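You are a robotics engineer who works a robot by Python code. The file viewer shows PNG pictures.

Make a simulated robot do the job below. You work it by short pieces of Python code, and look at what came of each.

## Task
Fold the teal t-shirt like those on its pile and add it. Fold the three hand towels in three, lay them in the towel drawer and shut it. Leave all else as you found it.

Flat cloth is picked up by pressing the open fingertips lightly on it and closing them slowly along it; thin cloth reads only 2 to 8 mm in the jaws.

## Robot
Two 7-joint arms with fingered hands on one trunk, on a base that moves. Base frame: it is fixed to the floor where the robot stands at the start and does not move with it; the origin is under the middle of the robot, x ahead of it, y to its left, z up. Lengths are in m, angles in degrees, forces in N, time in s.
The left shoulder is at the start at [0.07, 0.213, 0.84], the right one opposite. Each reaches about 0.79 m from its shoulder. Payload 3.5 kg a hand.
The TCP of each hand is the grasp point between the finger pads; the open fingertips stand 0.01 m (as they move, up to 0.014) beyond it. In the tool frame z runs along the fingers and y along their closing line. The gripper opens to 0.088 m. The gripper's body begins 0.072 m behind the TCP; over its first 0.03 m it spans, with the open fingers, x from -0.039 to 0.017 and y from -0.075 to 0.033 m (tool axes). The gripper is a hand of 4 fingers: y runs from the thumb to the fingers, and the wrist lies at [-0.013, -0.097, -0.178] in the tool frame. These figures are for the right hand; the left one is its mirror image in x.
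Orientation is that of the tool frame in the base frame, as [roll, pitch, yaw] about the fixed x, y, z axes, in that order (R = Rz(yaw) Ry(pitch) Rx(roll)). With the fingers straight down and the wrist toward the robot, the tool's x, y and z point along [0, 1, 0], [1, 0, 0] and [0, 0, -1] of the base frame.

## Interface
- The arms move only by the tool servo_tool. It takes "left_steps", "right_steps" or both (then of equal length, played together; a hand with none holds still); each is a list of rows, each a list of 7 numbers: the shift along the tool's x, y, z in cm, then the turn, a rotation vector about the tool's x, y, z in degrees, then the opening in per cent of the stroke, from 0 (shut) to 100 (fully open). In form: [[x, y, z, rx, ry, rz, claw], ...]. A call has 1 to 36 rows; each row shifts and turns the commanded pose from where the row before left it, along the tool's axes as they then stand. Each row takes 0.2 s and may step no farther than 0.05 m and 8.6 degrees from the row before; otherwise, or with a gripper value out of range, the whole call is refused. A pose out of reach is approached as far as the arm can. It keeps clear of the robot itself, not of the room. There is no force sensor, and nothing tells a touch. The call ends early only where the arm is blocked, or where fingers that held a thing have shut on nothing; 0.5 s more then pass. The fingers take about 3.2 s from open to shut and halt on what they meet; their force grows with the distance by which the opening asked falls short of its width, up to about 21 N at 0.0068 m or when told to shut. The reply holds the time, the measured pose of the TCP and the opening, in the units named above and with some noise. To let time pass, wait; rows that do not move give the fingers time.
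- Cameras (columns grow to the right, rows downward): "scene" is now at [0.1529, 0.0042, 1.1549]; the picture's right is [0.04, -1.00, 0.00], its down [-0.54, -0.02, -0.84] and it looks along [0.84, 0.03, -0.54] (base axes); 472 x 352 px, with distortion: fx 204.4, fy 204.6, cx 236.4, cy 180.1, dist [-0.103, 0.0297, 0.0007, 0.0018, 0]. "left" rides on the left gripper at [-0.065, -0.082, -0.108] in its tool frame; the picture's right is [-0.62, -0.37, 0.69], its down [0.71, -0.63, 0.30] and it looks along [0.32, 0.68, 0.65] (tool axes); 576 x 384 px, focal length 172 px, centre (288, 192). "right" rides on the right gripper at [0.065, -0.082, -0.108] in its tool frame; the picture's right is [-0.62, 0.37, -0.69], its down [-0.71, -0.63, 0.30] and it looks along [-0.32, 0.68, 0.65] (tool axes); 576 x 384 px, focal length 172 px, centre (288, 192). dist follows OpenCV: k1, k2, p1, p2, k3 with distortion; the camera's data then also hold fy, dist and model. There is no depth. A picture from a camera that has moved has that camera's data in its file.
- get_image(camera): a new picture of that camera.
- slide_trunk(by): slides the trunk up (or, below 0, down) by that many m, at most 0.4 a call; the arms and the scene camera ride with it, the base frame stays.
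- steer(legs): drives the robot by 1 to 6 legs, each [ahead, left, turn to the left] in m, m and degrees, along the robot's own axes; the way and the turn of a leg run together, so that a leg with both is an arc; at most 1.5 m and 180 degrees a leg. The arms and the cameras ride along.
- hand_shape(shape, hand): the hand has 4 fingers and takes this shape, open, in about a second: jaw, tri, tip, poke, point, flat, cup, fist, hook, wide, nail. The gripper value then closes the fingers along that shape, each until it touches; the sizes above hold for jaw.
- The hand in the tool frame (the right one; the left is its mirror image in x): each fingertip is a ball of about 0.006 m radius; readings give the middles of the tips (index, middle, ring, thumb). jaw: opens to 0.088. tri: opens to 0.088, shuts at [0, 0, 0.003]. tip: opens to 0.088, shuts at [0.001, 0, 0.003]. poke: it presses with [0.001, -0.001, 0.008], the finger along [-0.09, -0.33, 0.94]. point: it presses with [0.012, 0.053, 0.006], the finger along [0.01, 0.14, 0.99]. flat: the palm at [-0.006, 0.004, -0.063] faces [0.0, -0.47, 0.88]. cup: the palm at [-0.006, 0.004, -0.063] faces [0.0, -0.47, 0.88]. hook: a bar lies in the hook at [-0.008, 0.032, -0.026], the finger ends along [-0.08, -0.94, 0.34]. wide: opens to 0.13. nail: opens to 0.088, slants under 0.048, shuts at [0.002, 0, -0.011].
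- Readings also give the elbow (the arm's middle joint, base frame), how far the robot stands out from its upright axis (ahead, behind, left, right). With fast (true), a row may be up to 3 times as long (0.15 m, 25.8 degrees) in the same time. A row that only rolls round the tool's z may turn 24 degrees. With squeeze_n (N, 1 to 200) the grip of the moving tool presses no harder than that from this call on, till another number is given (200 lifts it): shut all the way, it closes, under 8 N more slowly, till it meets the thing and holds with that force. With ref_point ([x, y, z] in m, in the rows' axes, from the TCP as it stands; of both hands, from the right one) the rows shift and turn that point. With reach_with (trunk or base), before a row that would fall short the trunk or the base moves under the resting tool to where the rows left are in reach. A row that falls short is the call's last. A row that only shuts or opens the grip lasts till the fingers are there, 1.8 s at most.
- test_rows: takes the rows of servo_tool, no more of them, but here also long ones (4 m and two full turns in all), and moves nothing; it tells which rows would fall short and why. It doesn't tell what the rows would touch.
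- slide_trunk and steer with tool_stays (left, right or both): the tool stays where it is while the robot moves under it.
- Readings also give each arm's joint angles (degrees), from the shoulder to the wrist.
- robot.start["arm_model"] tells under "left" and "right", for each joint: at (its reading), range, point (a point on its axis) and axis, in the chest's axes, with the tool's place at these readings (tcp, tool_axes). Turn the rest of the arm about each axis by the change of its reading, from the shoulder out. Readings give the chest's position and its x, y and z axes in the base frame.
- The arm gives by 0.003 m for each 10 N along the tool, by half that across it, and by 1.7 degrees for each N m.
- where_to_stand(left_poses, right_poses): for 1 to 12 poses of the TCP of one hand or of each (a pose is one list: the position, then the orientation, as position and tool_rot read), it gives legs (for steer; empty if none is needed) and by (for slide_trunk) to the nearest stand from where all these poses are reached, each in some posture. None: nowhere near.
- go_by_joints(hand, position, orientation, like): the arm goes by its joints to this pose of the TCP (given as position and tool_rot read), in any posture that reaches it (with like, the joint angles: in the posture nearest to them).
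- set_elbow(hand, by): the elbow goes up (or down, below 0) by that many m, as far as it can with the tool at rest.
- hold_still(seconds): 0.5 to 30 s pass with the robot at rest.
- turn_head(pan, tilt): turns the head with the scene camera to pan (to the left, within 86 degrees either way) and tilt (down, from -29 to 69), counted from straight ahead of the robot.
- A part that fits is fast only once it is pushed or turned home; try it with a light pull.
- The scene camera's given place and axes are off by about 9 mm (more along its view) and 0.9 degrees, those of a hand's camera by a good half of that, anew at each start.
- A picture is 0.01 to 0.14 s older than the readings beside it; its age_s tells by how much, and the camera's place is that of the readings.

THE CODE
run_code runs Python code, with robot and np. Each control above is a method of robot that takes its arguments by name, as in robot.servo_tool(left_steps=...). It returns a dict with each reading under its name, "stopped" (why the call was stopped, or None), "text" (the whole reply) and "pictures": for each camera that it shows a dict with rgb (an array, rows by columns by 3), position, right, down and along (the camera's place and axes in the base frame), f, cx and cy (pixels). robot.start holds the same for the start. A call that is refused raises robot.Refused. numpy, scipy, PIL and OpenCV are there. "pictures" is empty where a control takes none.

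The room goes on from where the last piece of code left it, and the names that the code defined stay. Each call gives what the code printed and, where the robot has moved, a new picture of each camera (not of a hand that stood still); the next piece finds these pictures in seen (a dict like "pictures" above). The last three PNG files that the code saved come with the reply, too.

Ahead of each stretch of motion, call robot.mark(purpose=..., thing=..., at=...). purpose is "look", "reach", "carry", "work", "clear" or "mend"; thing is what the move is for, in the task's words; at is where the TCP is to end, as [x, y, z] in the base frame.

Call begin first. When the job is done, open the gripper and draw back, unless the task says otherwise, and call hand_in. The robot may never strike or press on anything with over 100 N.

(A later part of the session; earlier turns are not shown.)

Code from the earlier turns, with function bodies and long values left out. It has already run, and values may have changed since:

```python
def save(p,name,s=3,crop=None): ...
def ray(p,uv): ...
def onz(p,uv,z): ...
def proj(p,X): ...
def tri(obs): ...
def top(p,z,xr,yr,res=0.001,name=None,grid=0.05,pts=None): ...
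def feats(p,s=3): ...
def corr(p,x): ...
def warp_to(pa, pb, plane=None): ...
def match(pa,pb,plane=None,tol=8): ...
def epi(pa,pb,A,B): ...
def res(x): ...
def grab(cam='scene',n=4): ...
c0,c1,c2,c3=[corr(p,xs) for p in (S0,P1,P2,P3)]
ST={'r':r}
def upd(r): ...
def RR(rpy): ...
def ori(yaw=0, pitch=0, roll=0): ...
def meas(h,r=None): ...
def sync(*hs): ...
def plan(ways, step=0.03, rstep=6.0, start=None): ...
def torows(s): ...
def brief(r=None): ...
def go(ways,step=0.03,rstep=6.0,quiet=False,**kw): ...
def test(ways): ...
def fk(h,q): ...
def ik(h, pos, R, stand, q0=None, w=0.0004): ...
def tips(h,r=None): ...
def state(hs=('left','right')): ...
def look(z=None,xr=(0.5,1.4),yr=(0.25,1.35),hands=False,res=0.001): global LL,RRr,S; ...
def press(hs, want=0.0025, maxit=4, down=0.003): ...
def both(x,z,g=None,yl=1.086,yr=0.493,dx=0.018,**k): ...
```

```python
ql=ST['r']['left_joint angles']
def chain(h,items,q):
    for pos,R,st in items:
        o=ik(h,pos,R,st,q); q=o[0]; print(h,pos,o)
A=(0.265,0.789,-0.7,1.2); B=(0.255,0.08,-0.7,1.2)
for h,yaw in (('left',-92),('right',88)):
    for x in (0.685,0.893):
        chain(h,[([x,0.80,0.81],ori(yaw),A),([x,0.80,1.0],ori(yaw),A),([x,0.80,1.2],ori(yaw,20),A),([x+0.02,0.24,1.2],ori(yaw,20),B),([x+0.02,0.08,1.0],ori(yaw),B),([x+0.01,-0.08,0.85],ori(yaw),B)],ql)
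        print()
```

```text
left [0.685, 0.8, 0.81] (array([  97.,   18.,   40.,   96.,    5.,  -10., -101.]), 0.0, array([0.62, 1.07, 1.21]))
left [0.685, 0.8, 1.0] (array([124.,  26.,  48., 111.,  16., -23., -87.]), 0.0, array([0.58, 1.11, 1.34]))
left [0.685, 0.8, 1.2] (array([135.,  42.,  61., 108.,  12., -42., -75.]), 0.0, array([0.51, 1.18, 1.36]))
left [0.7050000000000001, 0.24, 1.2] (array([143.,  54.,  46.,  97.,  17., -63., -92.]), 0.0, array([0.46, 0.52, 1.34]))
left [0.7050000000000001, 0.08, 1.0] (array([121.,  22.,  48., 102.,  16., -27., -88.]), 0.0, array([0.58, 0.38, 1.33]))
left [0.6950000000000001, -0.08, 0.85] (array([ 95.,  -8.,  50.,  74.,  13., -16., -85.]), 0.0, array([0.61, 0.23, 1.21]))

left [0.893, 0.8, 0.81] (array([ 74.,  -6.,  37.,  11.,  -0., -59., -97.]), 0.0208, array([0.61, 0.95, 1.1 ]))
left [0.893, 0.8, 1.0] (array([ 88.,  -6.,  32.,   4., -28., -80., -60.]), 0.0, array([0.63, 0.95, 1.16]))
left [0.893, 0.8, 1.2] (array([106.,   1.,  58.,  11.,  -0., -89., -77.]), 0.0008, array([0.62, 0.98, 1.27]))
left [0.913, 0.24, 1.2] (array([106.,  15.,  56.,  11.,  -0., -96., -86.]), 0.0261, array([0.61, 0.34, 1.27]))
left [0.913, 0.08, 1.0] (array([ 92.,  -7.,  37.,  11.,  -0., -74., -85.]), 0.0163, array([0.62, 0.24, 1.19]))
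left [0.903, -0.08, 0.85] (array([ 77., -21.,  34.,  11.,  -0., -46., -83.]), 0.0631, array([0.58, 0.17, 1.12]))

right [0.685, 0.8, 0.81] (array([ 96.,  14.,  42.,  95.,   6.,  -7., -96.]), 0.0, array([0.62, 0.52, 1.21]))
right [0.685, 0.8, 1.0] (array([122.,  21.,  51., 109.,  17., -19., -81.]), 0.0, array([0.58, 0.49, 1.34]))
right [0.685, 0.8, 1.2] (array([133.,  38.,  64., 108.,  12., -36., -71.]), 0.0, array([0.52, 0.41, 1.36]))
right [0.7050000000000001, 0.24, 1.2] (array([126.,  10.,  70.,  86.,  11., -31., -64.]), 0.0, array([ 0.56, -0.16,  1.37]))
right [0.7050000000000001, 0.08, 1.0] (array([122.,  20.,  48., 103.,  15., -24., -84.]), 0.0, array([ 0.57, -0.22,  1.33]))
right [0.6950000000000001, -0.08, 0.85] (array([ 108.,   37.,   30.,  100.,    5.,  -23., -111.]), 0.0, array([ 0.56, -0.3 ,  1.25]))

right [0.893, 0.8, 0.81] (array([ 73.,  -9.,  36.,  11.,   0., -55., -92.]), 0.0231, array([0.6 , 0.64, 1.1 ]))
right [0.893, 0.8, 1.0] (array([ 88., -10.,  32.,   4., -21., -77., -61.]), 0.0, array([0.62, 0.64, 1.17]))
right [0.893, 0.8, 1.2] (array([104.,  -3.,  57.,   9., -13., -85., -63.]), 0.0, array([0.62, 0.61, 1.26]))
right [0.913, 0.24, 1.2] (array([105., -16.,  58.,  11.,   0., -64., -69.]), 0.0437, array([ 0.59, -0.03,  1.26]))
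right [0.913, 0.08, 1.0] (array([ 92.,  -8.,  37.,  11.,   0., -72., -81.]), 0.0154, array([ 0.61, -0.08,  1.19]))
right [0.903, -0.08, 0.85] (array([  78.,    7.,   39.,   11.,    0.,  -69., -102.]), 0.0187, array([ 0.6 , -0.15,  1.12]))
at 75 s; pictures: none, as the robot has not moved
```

```python
A=(0.335,0.74,-0.7,1.2); B=(0.335,0.02,-0.7,1.2)
for h,yaw,x in (('left',-92,0.892),('right',88,0.68)):
    chain(h,[([x,0.80,0.81],ori(yaw),A),([x,0.80,1.0],ori(yaw),A),([x,0.80,1.2],ori(yaw,15),A),([x+0.025,0.24,1.2],ori(yaw,15),B),([x+0.02,0.08,1.0],ori(yaw),B),([x+0.012,-0.08,0.85],ori(yaw),B)],ql)
robot.mark(purpose='reach',thing='teal t-shirt',at=[0.68,0.80,0.81])
upd(robot.steer(legs=[[0.07,-0.045,0]])); sync(); brief()
q=ik('right',[0.68,0.79,0.90],ori(88),A,ql)[0]
upd(robot.go_by_joints(hand='right',position=[0.68,0.79,0.90],orientation=list(ori(88).as_euler('xyz',degrees=True)),like=list(q))); sync(); brief()
OL=ori(-92);OR=ori(88)
go([dict(left=([0.892,0.83,0.89],OL,72),right=([0.68,0.795,0.87],OR,72)),dict(left=([0.892,0.802,0.835],OL,72),right=([0.68,0.806,0.835],OR,72),step=0.02)],step=0.035,rstep=8)
look(hands=True)
```

```text
left [0.892, 0.8, 0.81] (array([ 89.,  11.,  34.,  55.,  -3., -42., -98.]), 0.0, array([0.7 , 0.99, 1.17]))
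left [0.892, 0.8, 1.0] (array([116.,  17.,  37.,  74.,   4., -48., -91.]), 0.0, array([0.67, 1.02, 1.31]))
left [0.892, 0.8, 1.2] (array([127.,  26.,  51.,  66.,   5., -67., -81.]), 0.0, array([0.64, 1.06, 1.35]))
left [0.917, 0.24, 1.2] (array([121.,  32.,  44.,  44.,  -0., -91., -88.]), 0.0, array([0.64, 0.37, 1.32]))
left [0.912, 0.08, 1.0] (array([113.,  15.,  37.,  66.,   4., -53., -91.]), 0.0, array([0.68, 0.29, 1.3 ]))
left [0.904, -0.08, 0.85] (array([ 84., -12.,  38.,  30.,   3., -49., -87.]), 0.0, array([0.68, 0.15, 1.15]))
right [0.68, 0.8, 0.81] (array([ 94.,   9.,  45., 106.,   9.,   8., -91.]), 0.0, array([0.7, 0.5, 1.2]))
right [0.68, 0.8, 1.0] (array([122.,  16.,  59., 121.,  21.,  -6., -70.]), 0.0, array([0.65, 0.46, 1.34]))
right [0.68, 0.8, 1.2] (array([137.,  32.,  73., 119.,  19., -26., -60.]), 0.0, array([0.59, 0.39, 1.39]))
right [0.7050000000000001, 0.24, 1.2] (array([132.,   1.,  76.,  91.,  18., -24., -55.]), 0.0, array([ 0.63, -0.18,  1.39]))
right [0.7000000000000001, 0.08, 1.0] (array([123.,  15.,  56., 117.,  18.,  -9., -72.]), 0.0, array([ 0.65, -0.25,  1.35]))
right [0.6920000000000001, -0.08, 0.85] (array([ 107.,   36.,   33.,  119.,    7.,   -4., -108.]), 0.0, array([ 0.64, -0.36,  1.25]))
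left [0.9779, 1.0434, 0.9198] [-179.9, 0.1, 88.5] w 0.0767 err mm [0. 0. 0.] q [109.0, 38.9, 41.7, 76.8, 28.7, 2.1, -47.6] elb [0.6439, 1.1218, 1.258]
right [0.9594, 0.4437, 0.9243] [179.9, 0.0, 88.3] w 0.0764 err mm [0. 0. 0.] q [116.7, -3.9, -27.4, 83.1, -25.6, 4.3, 8.0] elb [0.677, 0.5331, 1.309]
t 76.3 base [0.3321, 0.7426, -0.4] chest [0.3392, 0.7429, 1.1993] stopped None
left [0.9777, 1.0446, 0.9195] [-179.9, 0.1, 88.6] w 0.0767 err mm [0. 0. 0.] q [108.8, 38.7, 41.7, 76.3, 28.6, 1.9, -47.6] elb [0.6439, 1.1218, 1.258]
right [0.6802, 0.7899, 0.9002] [179.9, 0.0, 178.0] w 0.0764 err mm [0. 0. 0.] q [108.8, 14.5, 50.0, 118.9, 14.4, 5.4, -82.3] elb [0.6822, 0.474, 1.2761]
t 79.8 base [0.332, 0.7426, -0.4] chest [0.338, 0.7439, 1.2001] stopped None
left [0.8934, 0.8013, 0.8339] [-180.0, -0.2, -2.0] w 0.0636 err mm [ 1.4 -0.7 -1.1] q [94.3, 13.1, 36.1, 61.8, 0.6, -40.1, -99.7] elb [0.699, 1.002, 1.1979]
right [0.68, 0.8049, 0.8342] [179.9, 0.0, 178.0] w 0.0638 err mm [ 0.  -1.1 -0.8] q [98.7, 9.0, 46.3, 110.5, 10.0, 9.0, -87.5] elb [0.6948, 0.5009, 1.224]
t 84.1 base [0.332, 0.7426, -0.4] chest [0.3382, 0.7434, 1.1986] stopped None
at 84 s; pictures: scene, right, left, s.png, t.png, h.png
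```

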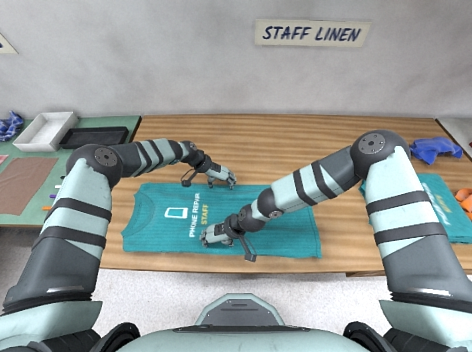

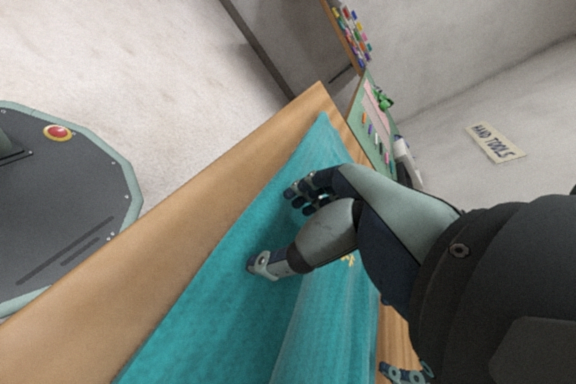

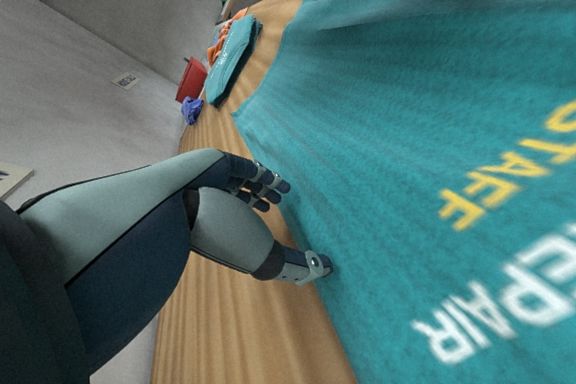

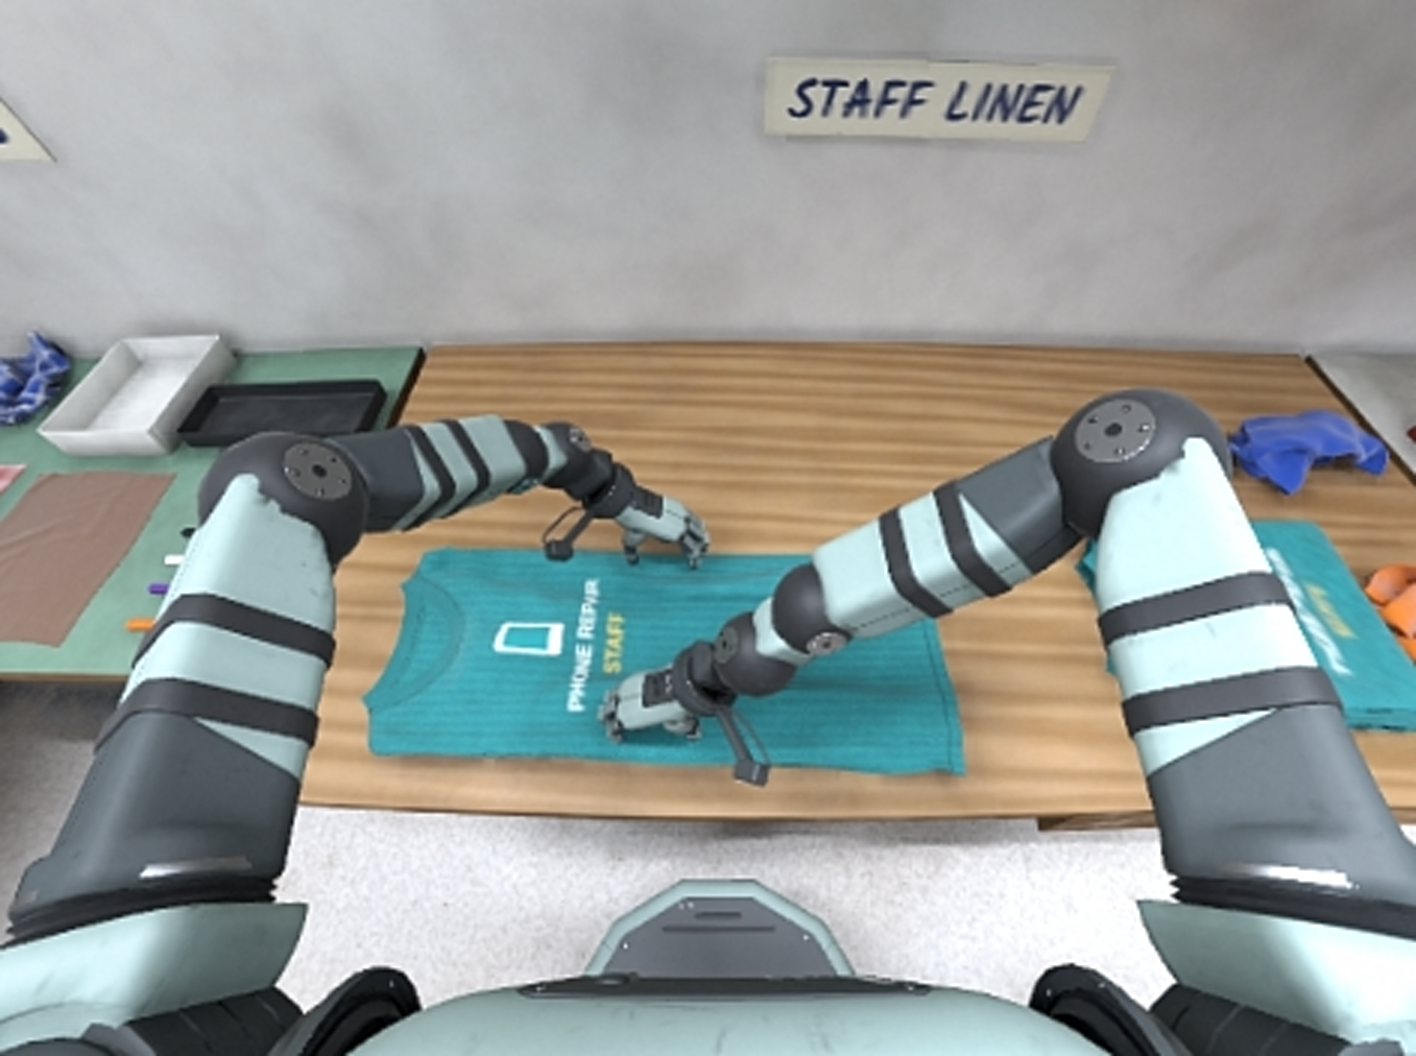

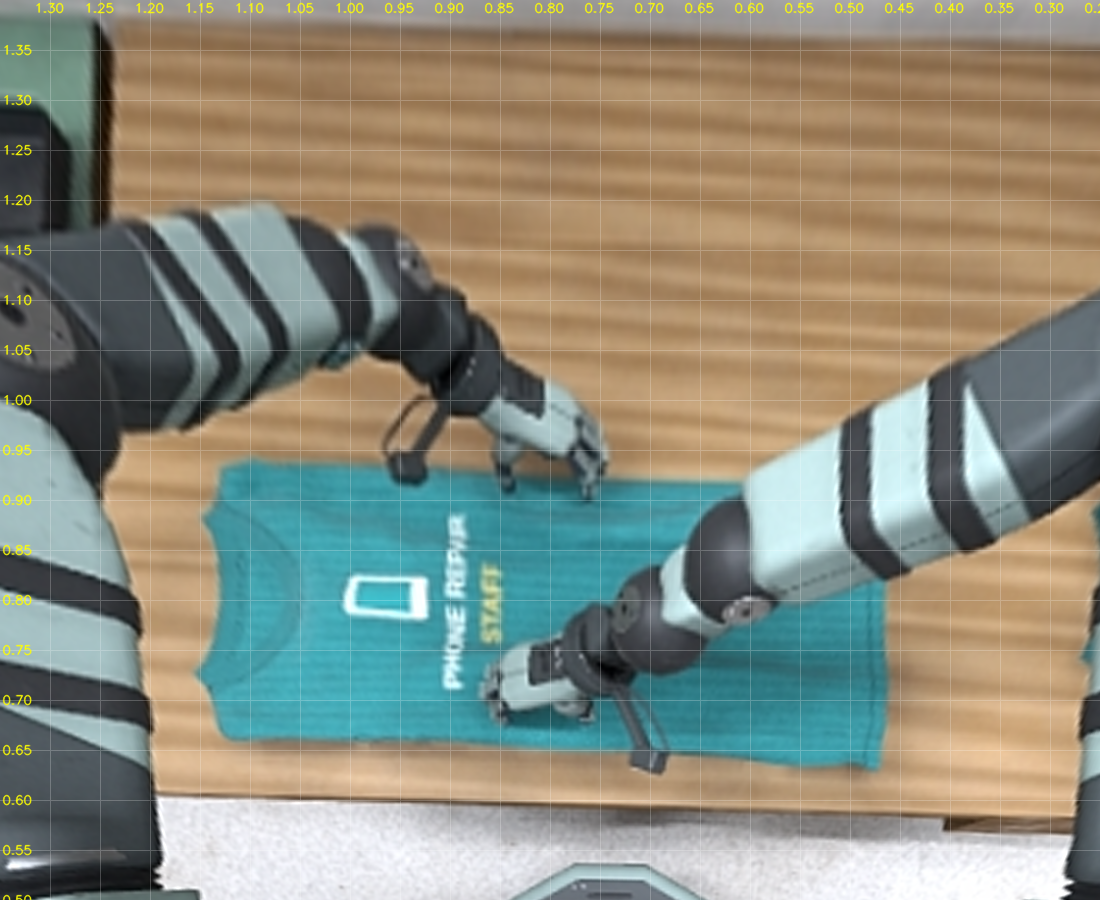

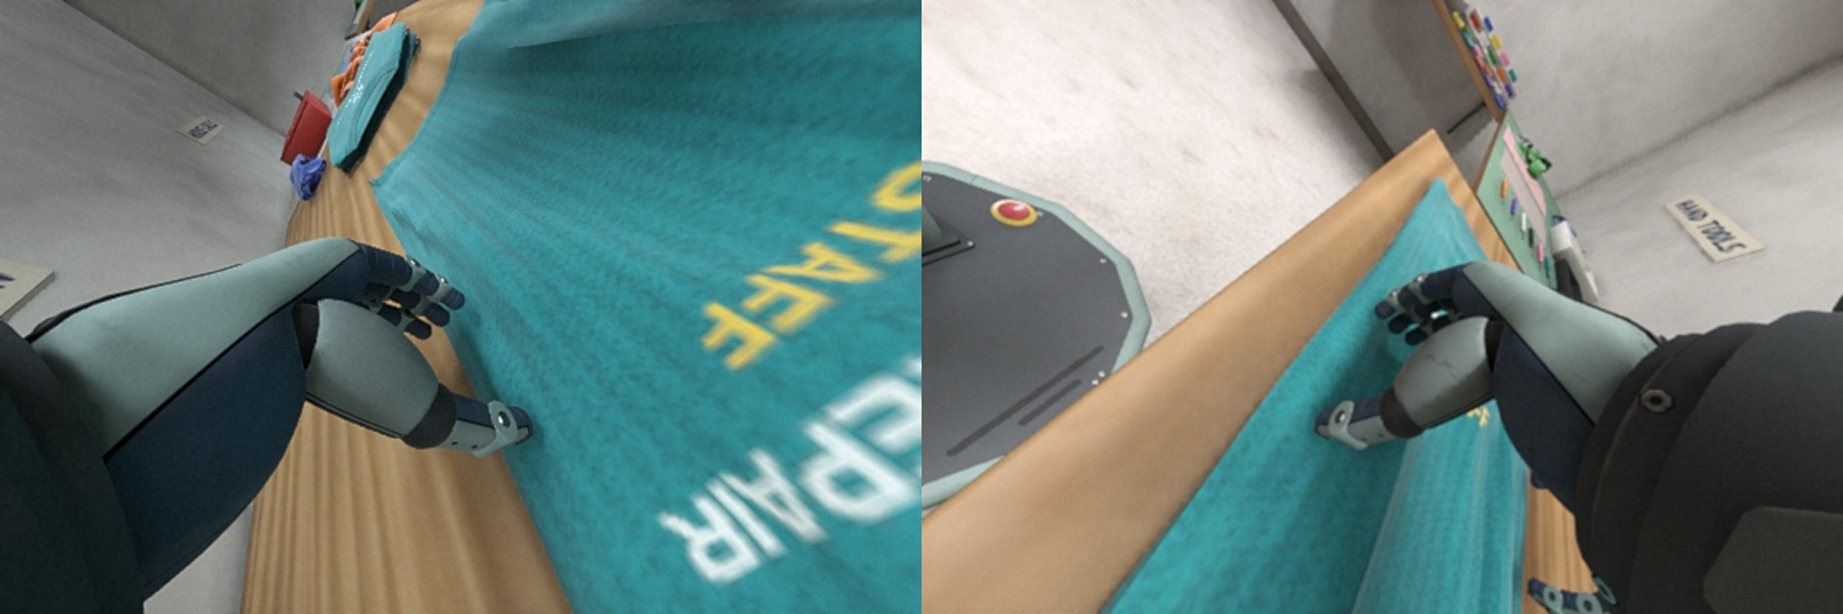

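```python
go([dict(left=([0.891,0.802,0.810],),right=([0.681,0.806,0.812],))],step=0.007,quiet=True); state()
press(['left','right'])
robot.mark(purpose='work',thing='teal t-shirt',at=[0.891,0.802,0.808])
go([dict(left=(None,None,0),right=(None,None,0),n=13)],quiet=True); state()
look(hands=True)
```

```text
left cmd z 0.8100 err [ 1.2 -1.4  1.1] rot [-0.   0.3  0.1] tipz [0.8084 0.8081 0.8103 0.8091] w 0.0633
right cmd z 0.8120 err [ 0.1 -0.7  1.3] rot [-0.2 -0.1 -0. ] tipz [0.8103 0.8105 0.8132 0.8102] w 0.0636
left cmd z 0.8070 err [ 1.6 -1.7  3.3] rot [-0.   0.3  0.1] tipz [0.8076 0.8073 0.8095 0.8065] w 0.0633
right cmd z 0.8120 err [-0.1 -0.9  1.4] rot [-0.2 -0.2 -0. ] tipz [0.8109 0.8101 0.8133 0.8117] w 0.063
left cmd z 0.8070 err [ 1.5 -2.4  3.3] rot [-0.3  0.4  0.2] tipz [0.8079 0.8086 0.8093 0.8097] w 0.0109
right cmd z 0.8120 err [-0.3 -1.1  1.3] rot [-0.2 -0.1 -0. ] tipz [0.8103 0.8109 0.8121 0.8119] w 0.0092
at 92 s; pictures: scene, right, left, s.png, t.png, h.png
```

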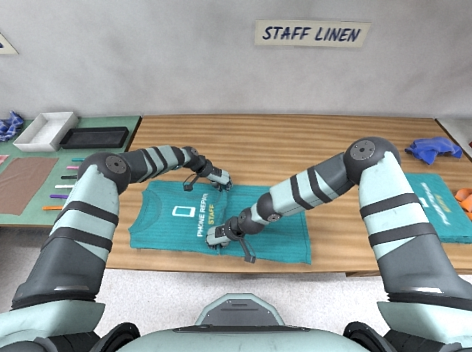

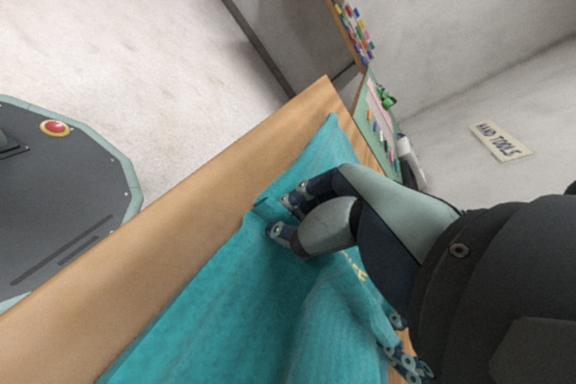

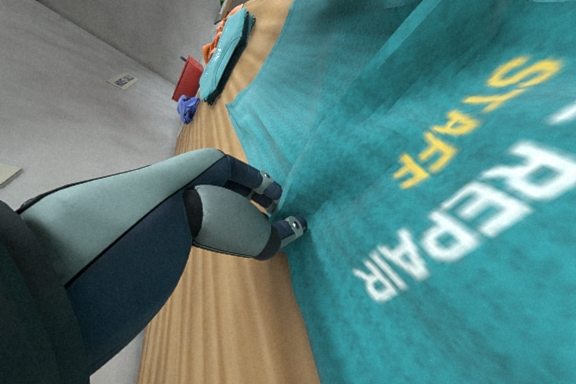

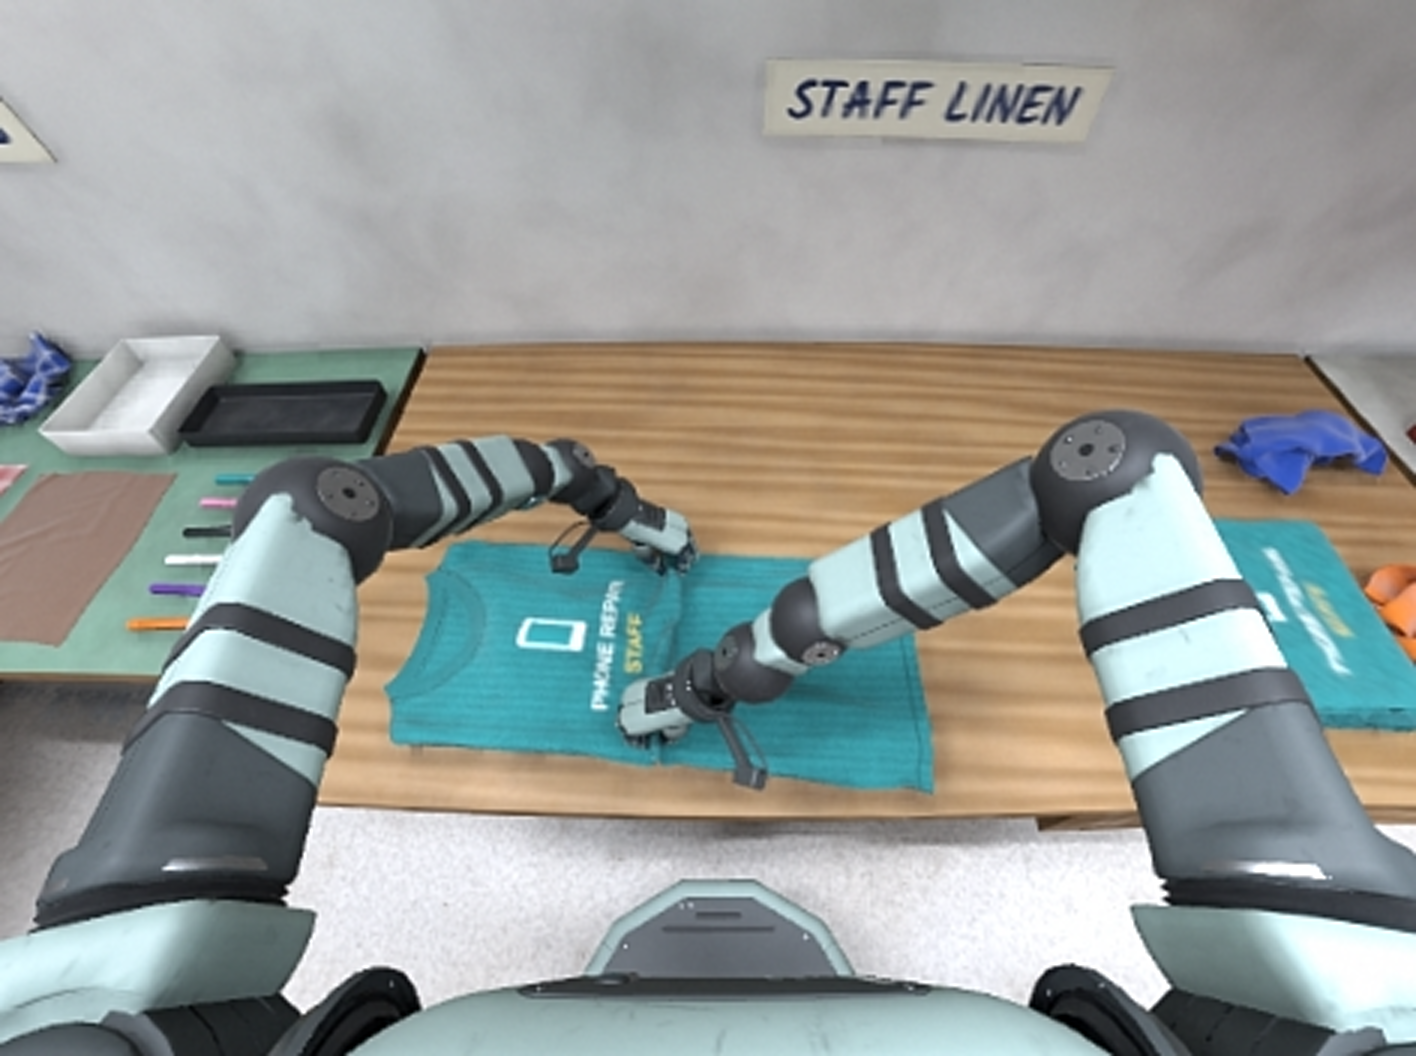

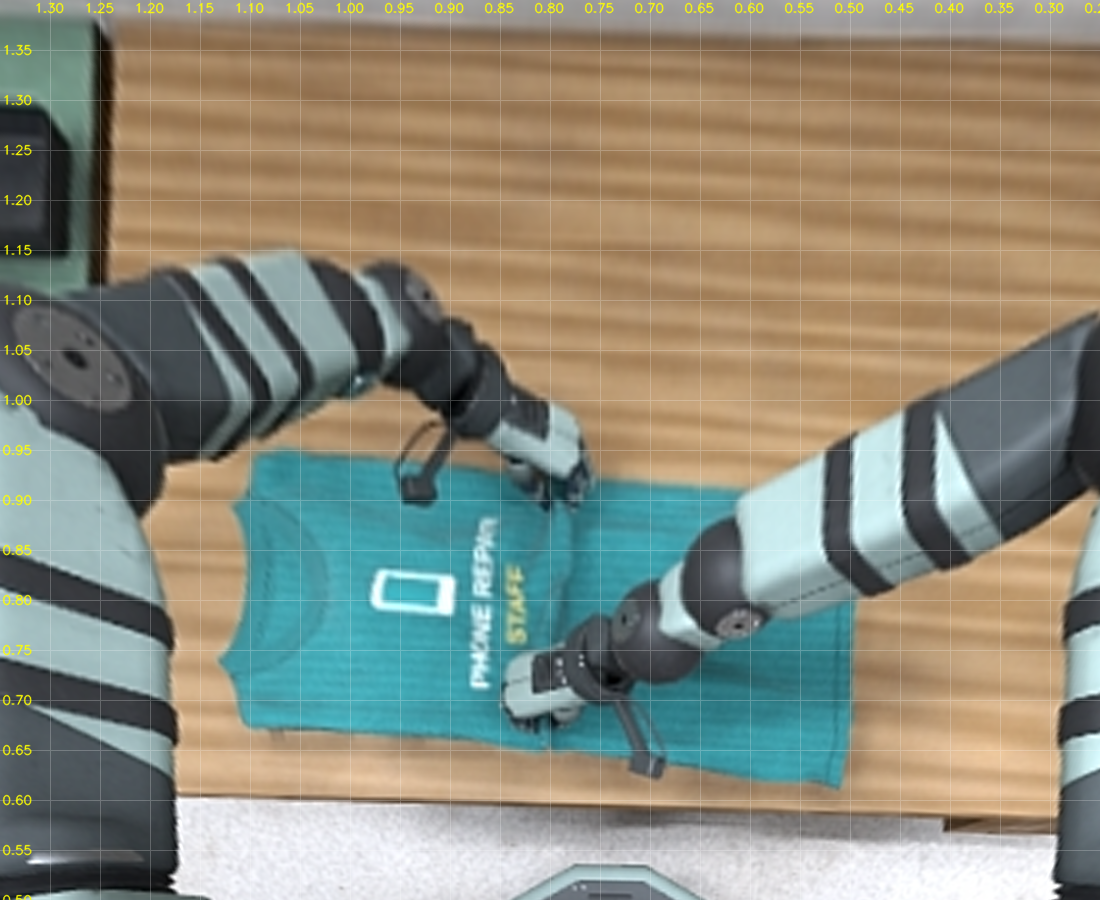

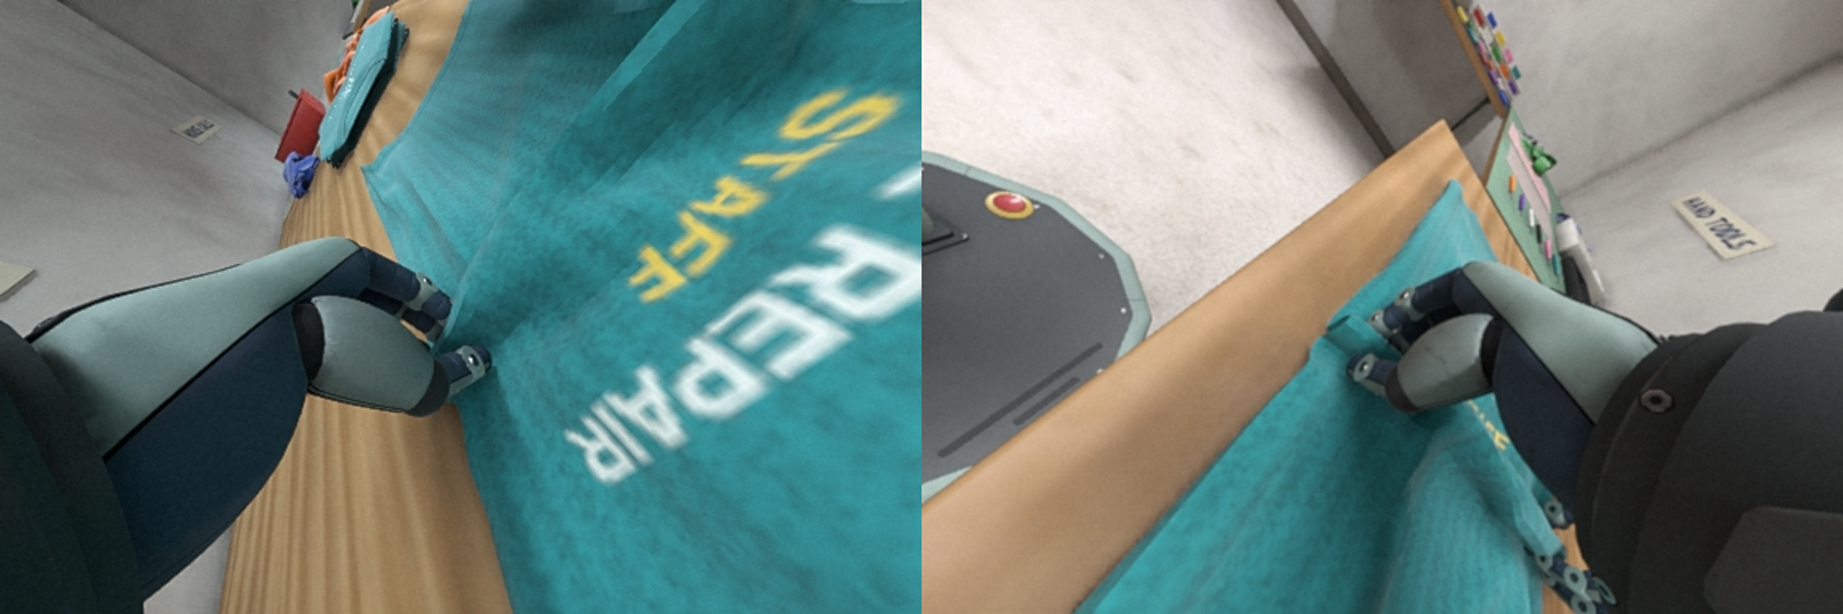

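```python
robot.mark(purpose='carry',thing='teal t-shirt',at=[0.893,0.802,1.19])
def b2(y,z,g=None,xl=0.892,xr=0.68,dy=0.006,**k): return dict(left=([xl,y,z],None,g),right=([xr,y+dy,z+0.004],None,g),**k)
go([b2(0.801,0.83,step=0.01),b2(0.80,0.97,xl=0.896,xr=0.683)],step=0.02)
look(hands=True)
```

```text
left [0.8961, 0.7993, 0.9692] [-180.0, -0.1, -2.1] w 0.009 err mm [ 0.1 -0.7 -0.8] q [112.6, 17.1, 39.1, 73.0, 7.3, -45.6, -94.8] elb [0.6808, 1.021, 1.289]
right [0.6827, 0.8053, 0.9737] [179.9, -0.1, 178.0] w 0.0034 err mm [-0.3 -0.7 -0.3] q [119.4, 14.6, 56.7, 120.7, 18.6, -2.3, -72.3] elb [0.6628, 0.4748, 1.3289]
t 95.0 base [0.332, 0.7426, -0.4] chest [0.3379, 0.7433, 1.1993] stopped None
at 97 s; pictures: scene, right, left, s.png, t.png, h.png
```

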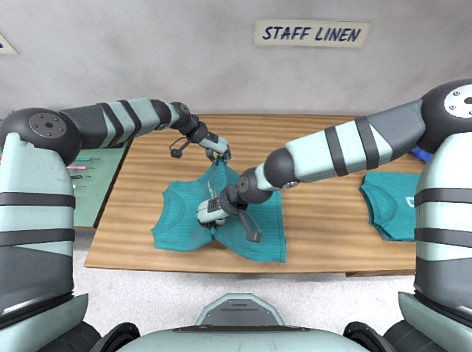

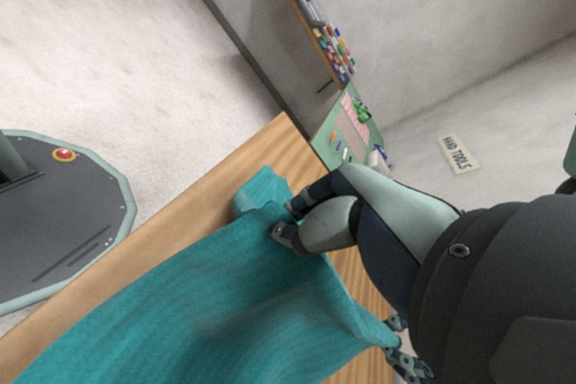

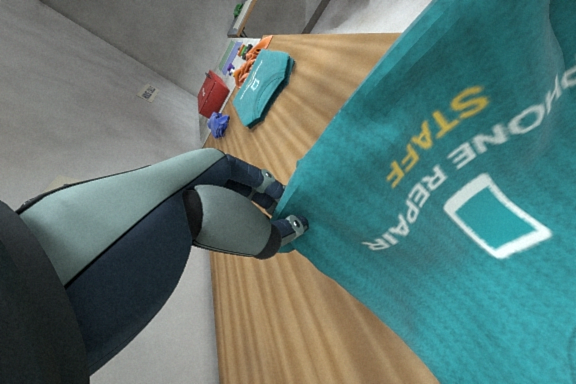

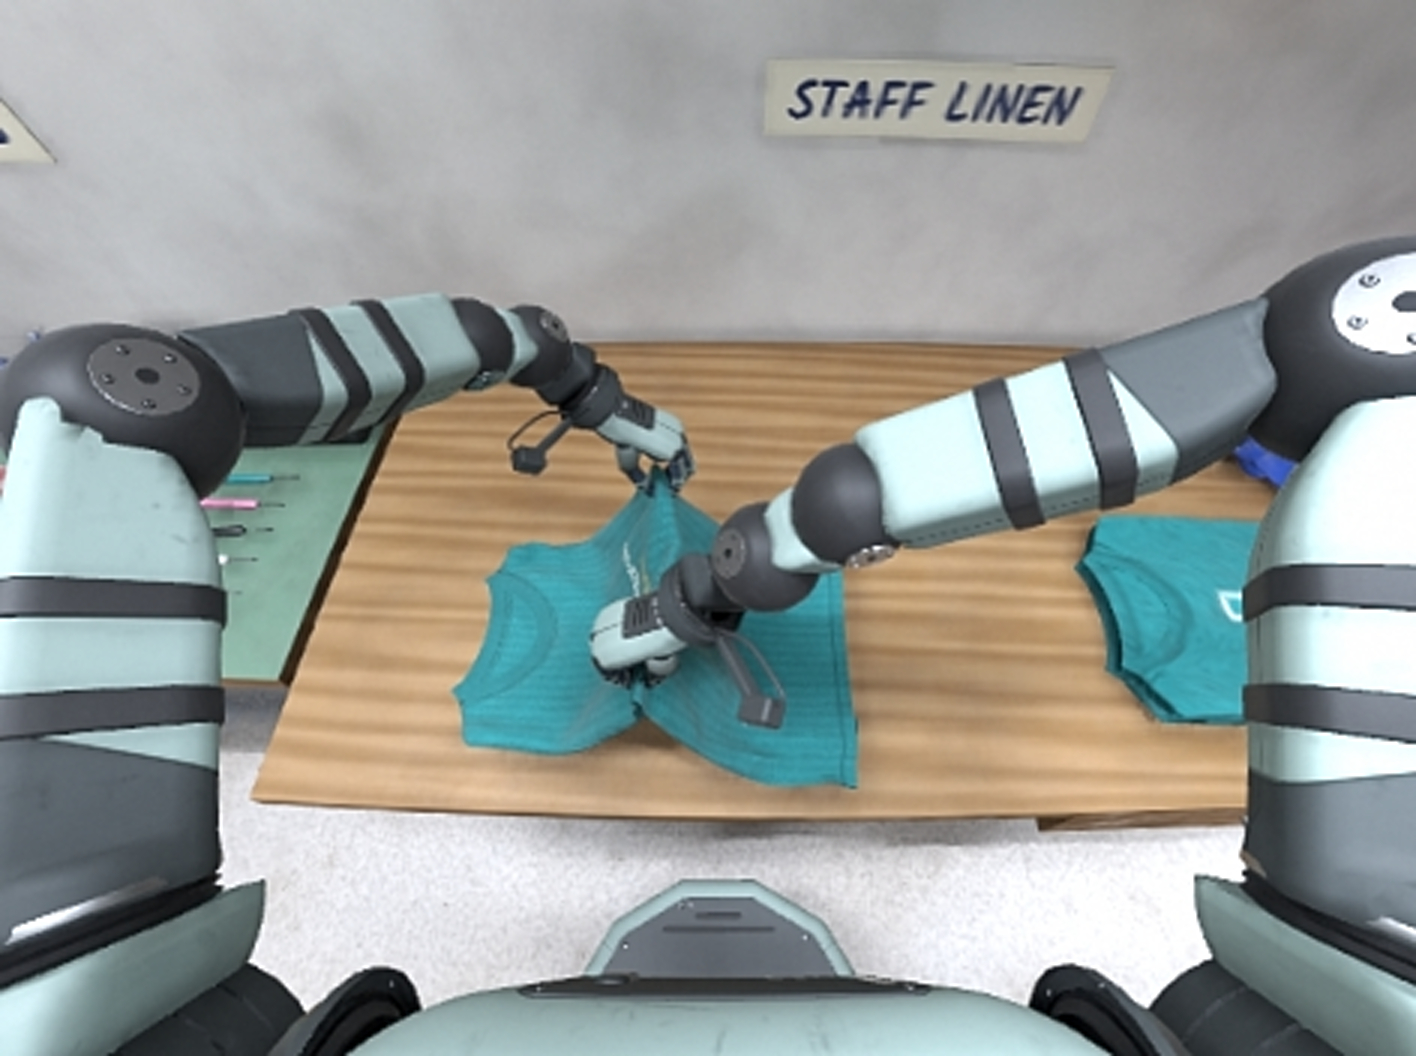

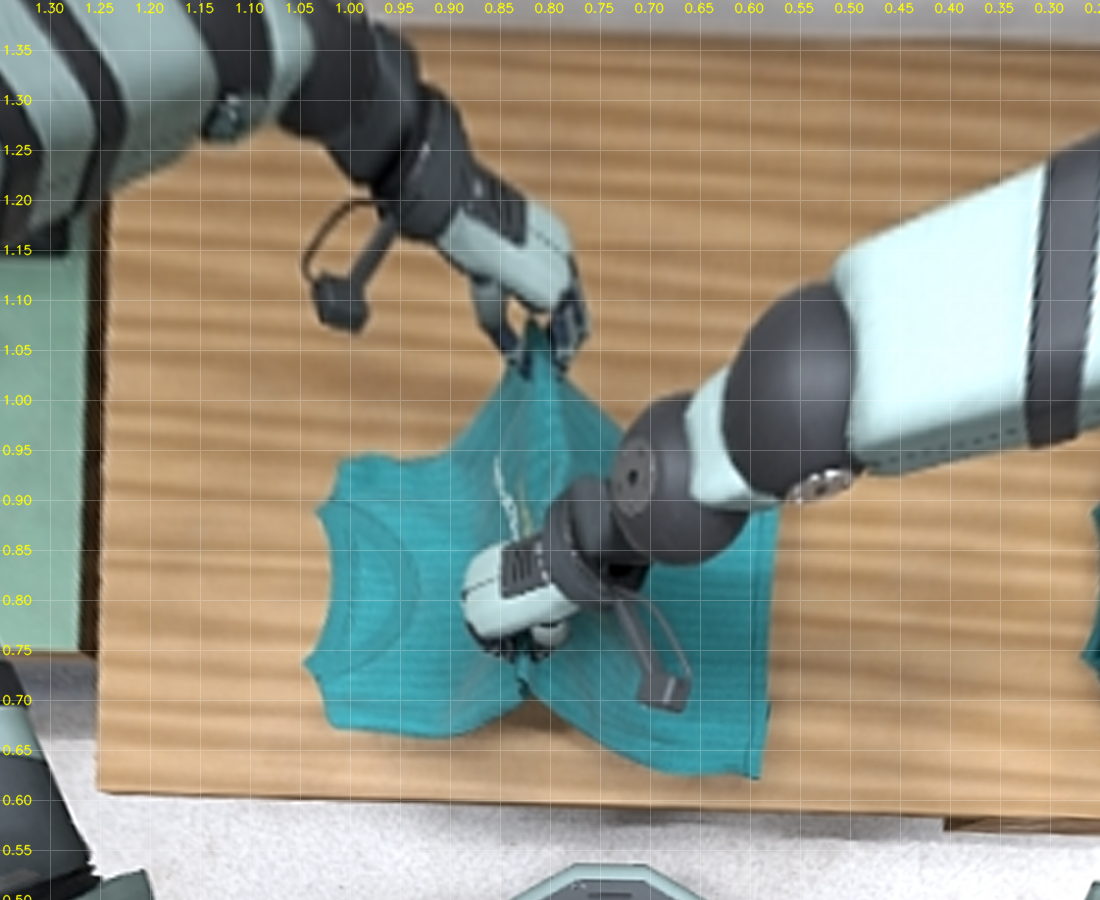

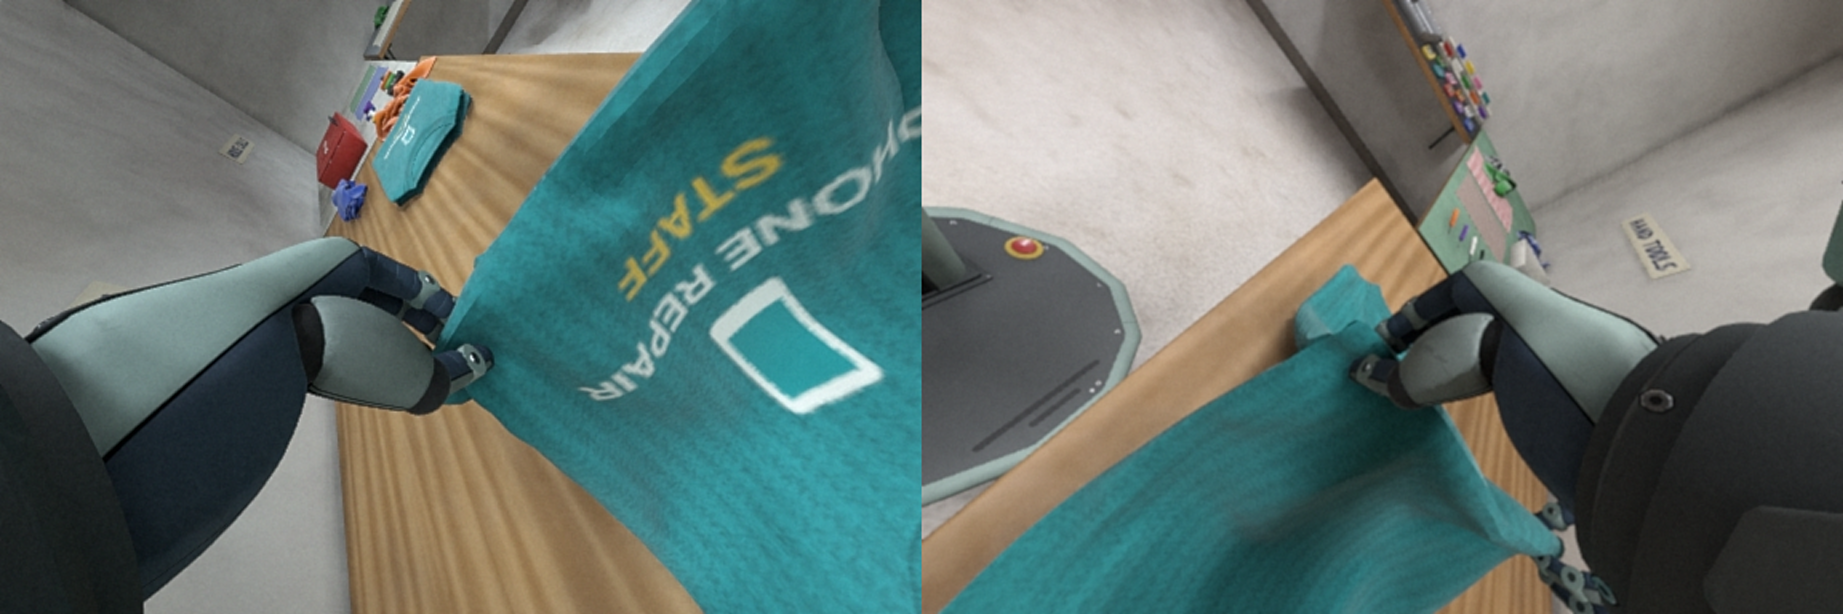

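```python
go([b2(0.80,1.175,xl=0.905,xr=0.693,dy=0.008)],step=0.018)
look(hands=True)
```

```text
left [0.905, 0.7981, 1.1749] [-180.0, -0.1, -2.0] w 0.009 err mm [ 0.  -1.9 -0.1] q [129.9, 14.0, 43.1, 60.7, 13.2, -69.5, -86.0] elb [0.6429, 1.0049, 1.37]
right [0.6927, 0.8083, 1.1794] [179.9, -0.1, 178.0] w 0.0034 err mm [-0.3  0.3  0.4] q [141.1, 20.6, 71.4, 110.1, 27.0, -34.4, -59.5] elb [0.5869, 0.449, 1.416]
t 101.6 base [0.332, 0.7426, -0.4] chest [0.3379, 0.7433, 1.1995] stopped None
at 103 s; pictures: scene, right, left, s.png, t.png, h.png
```

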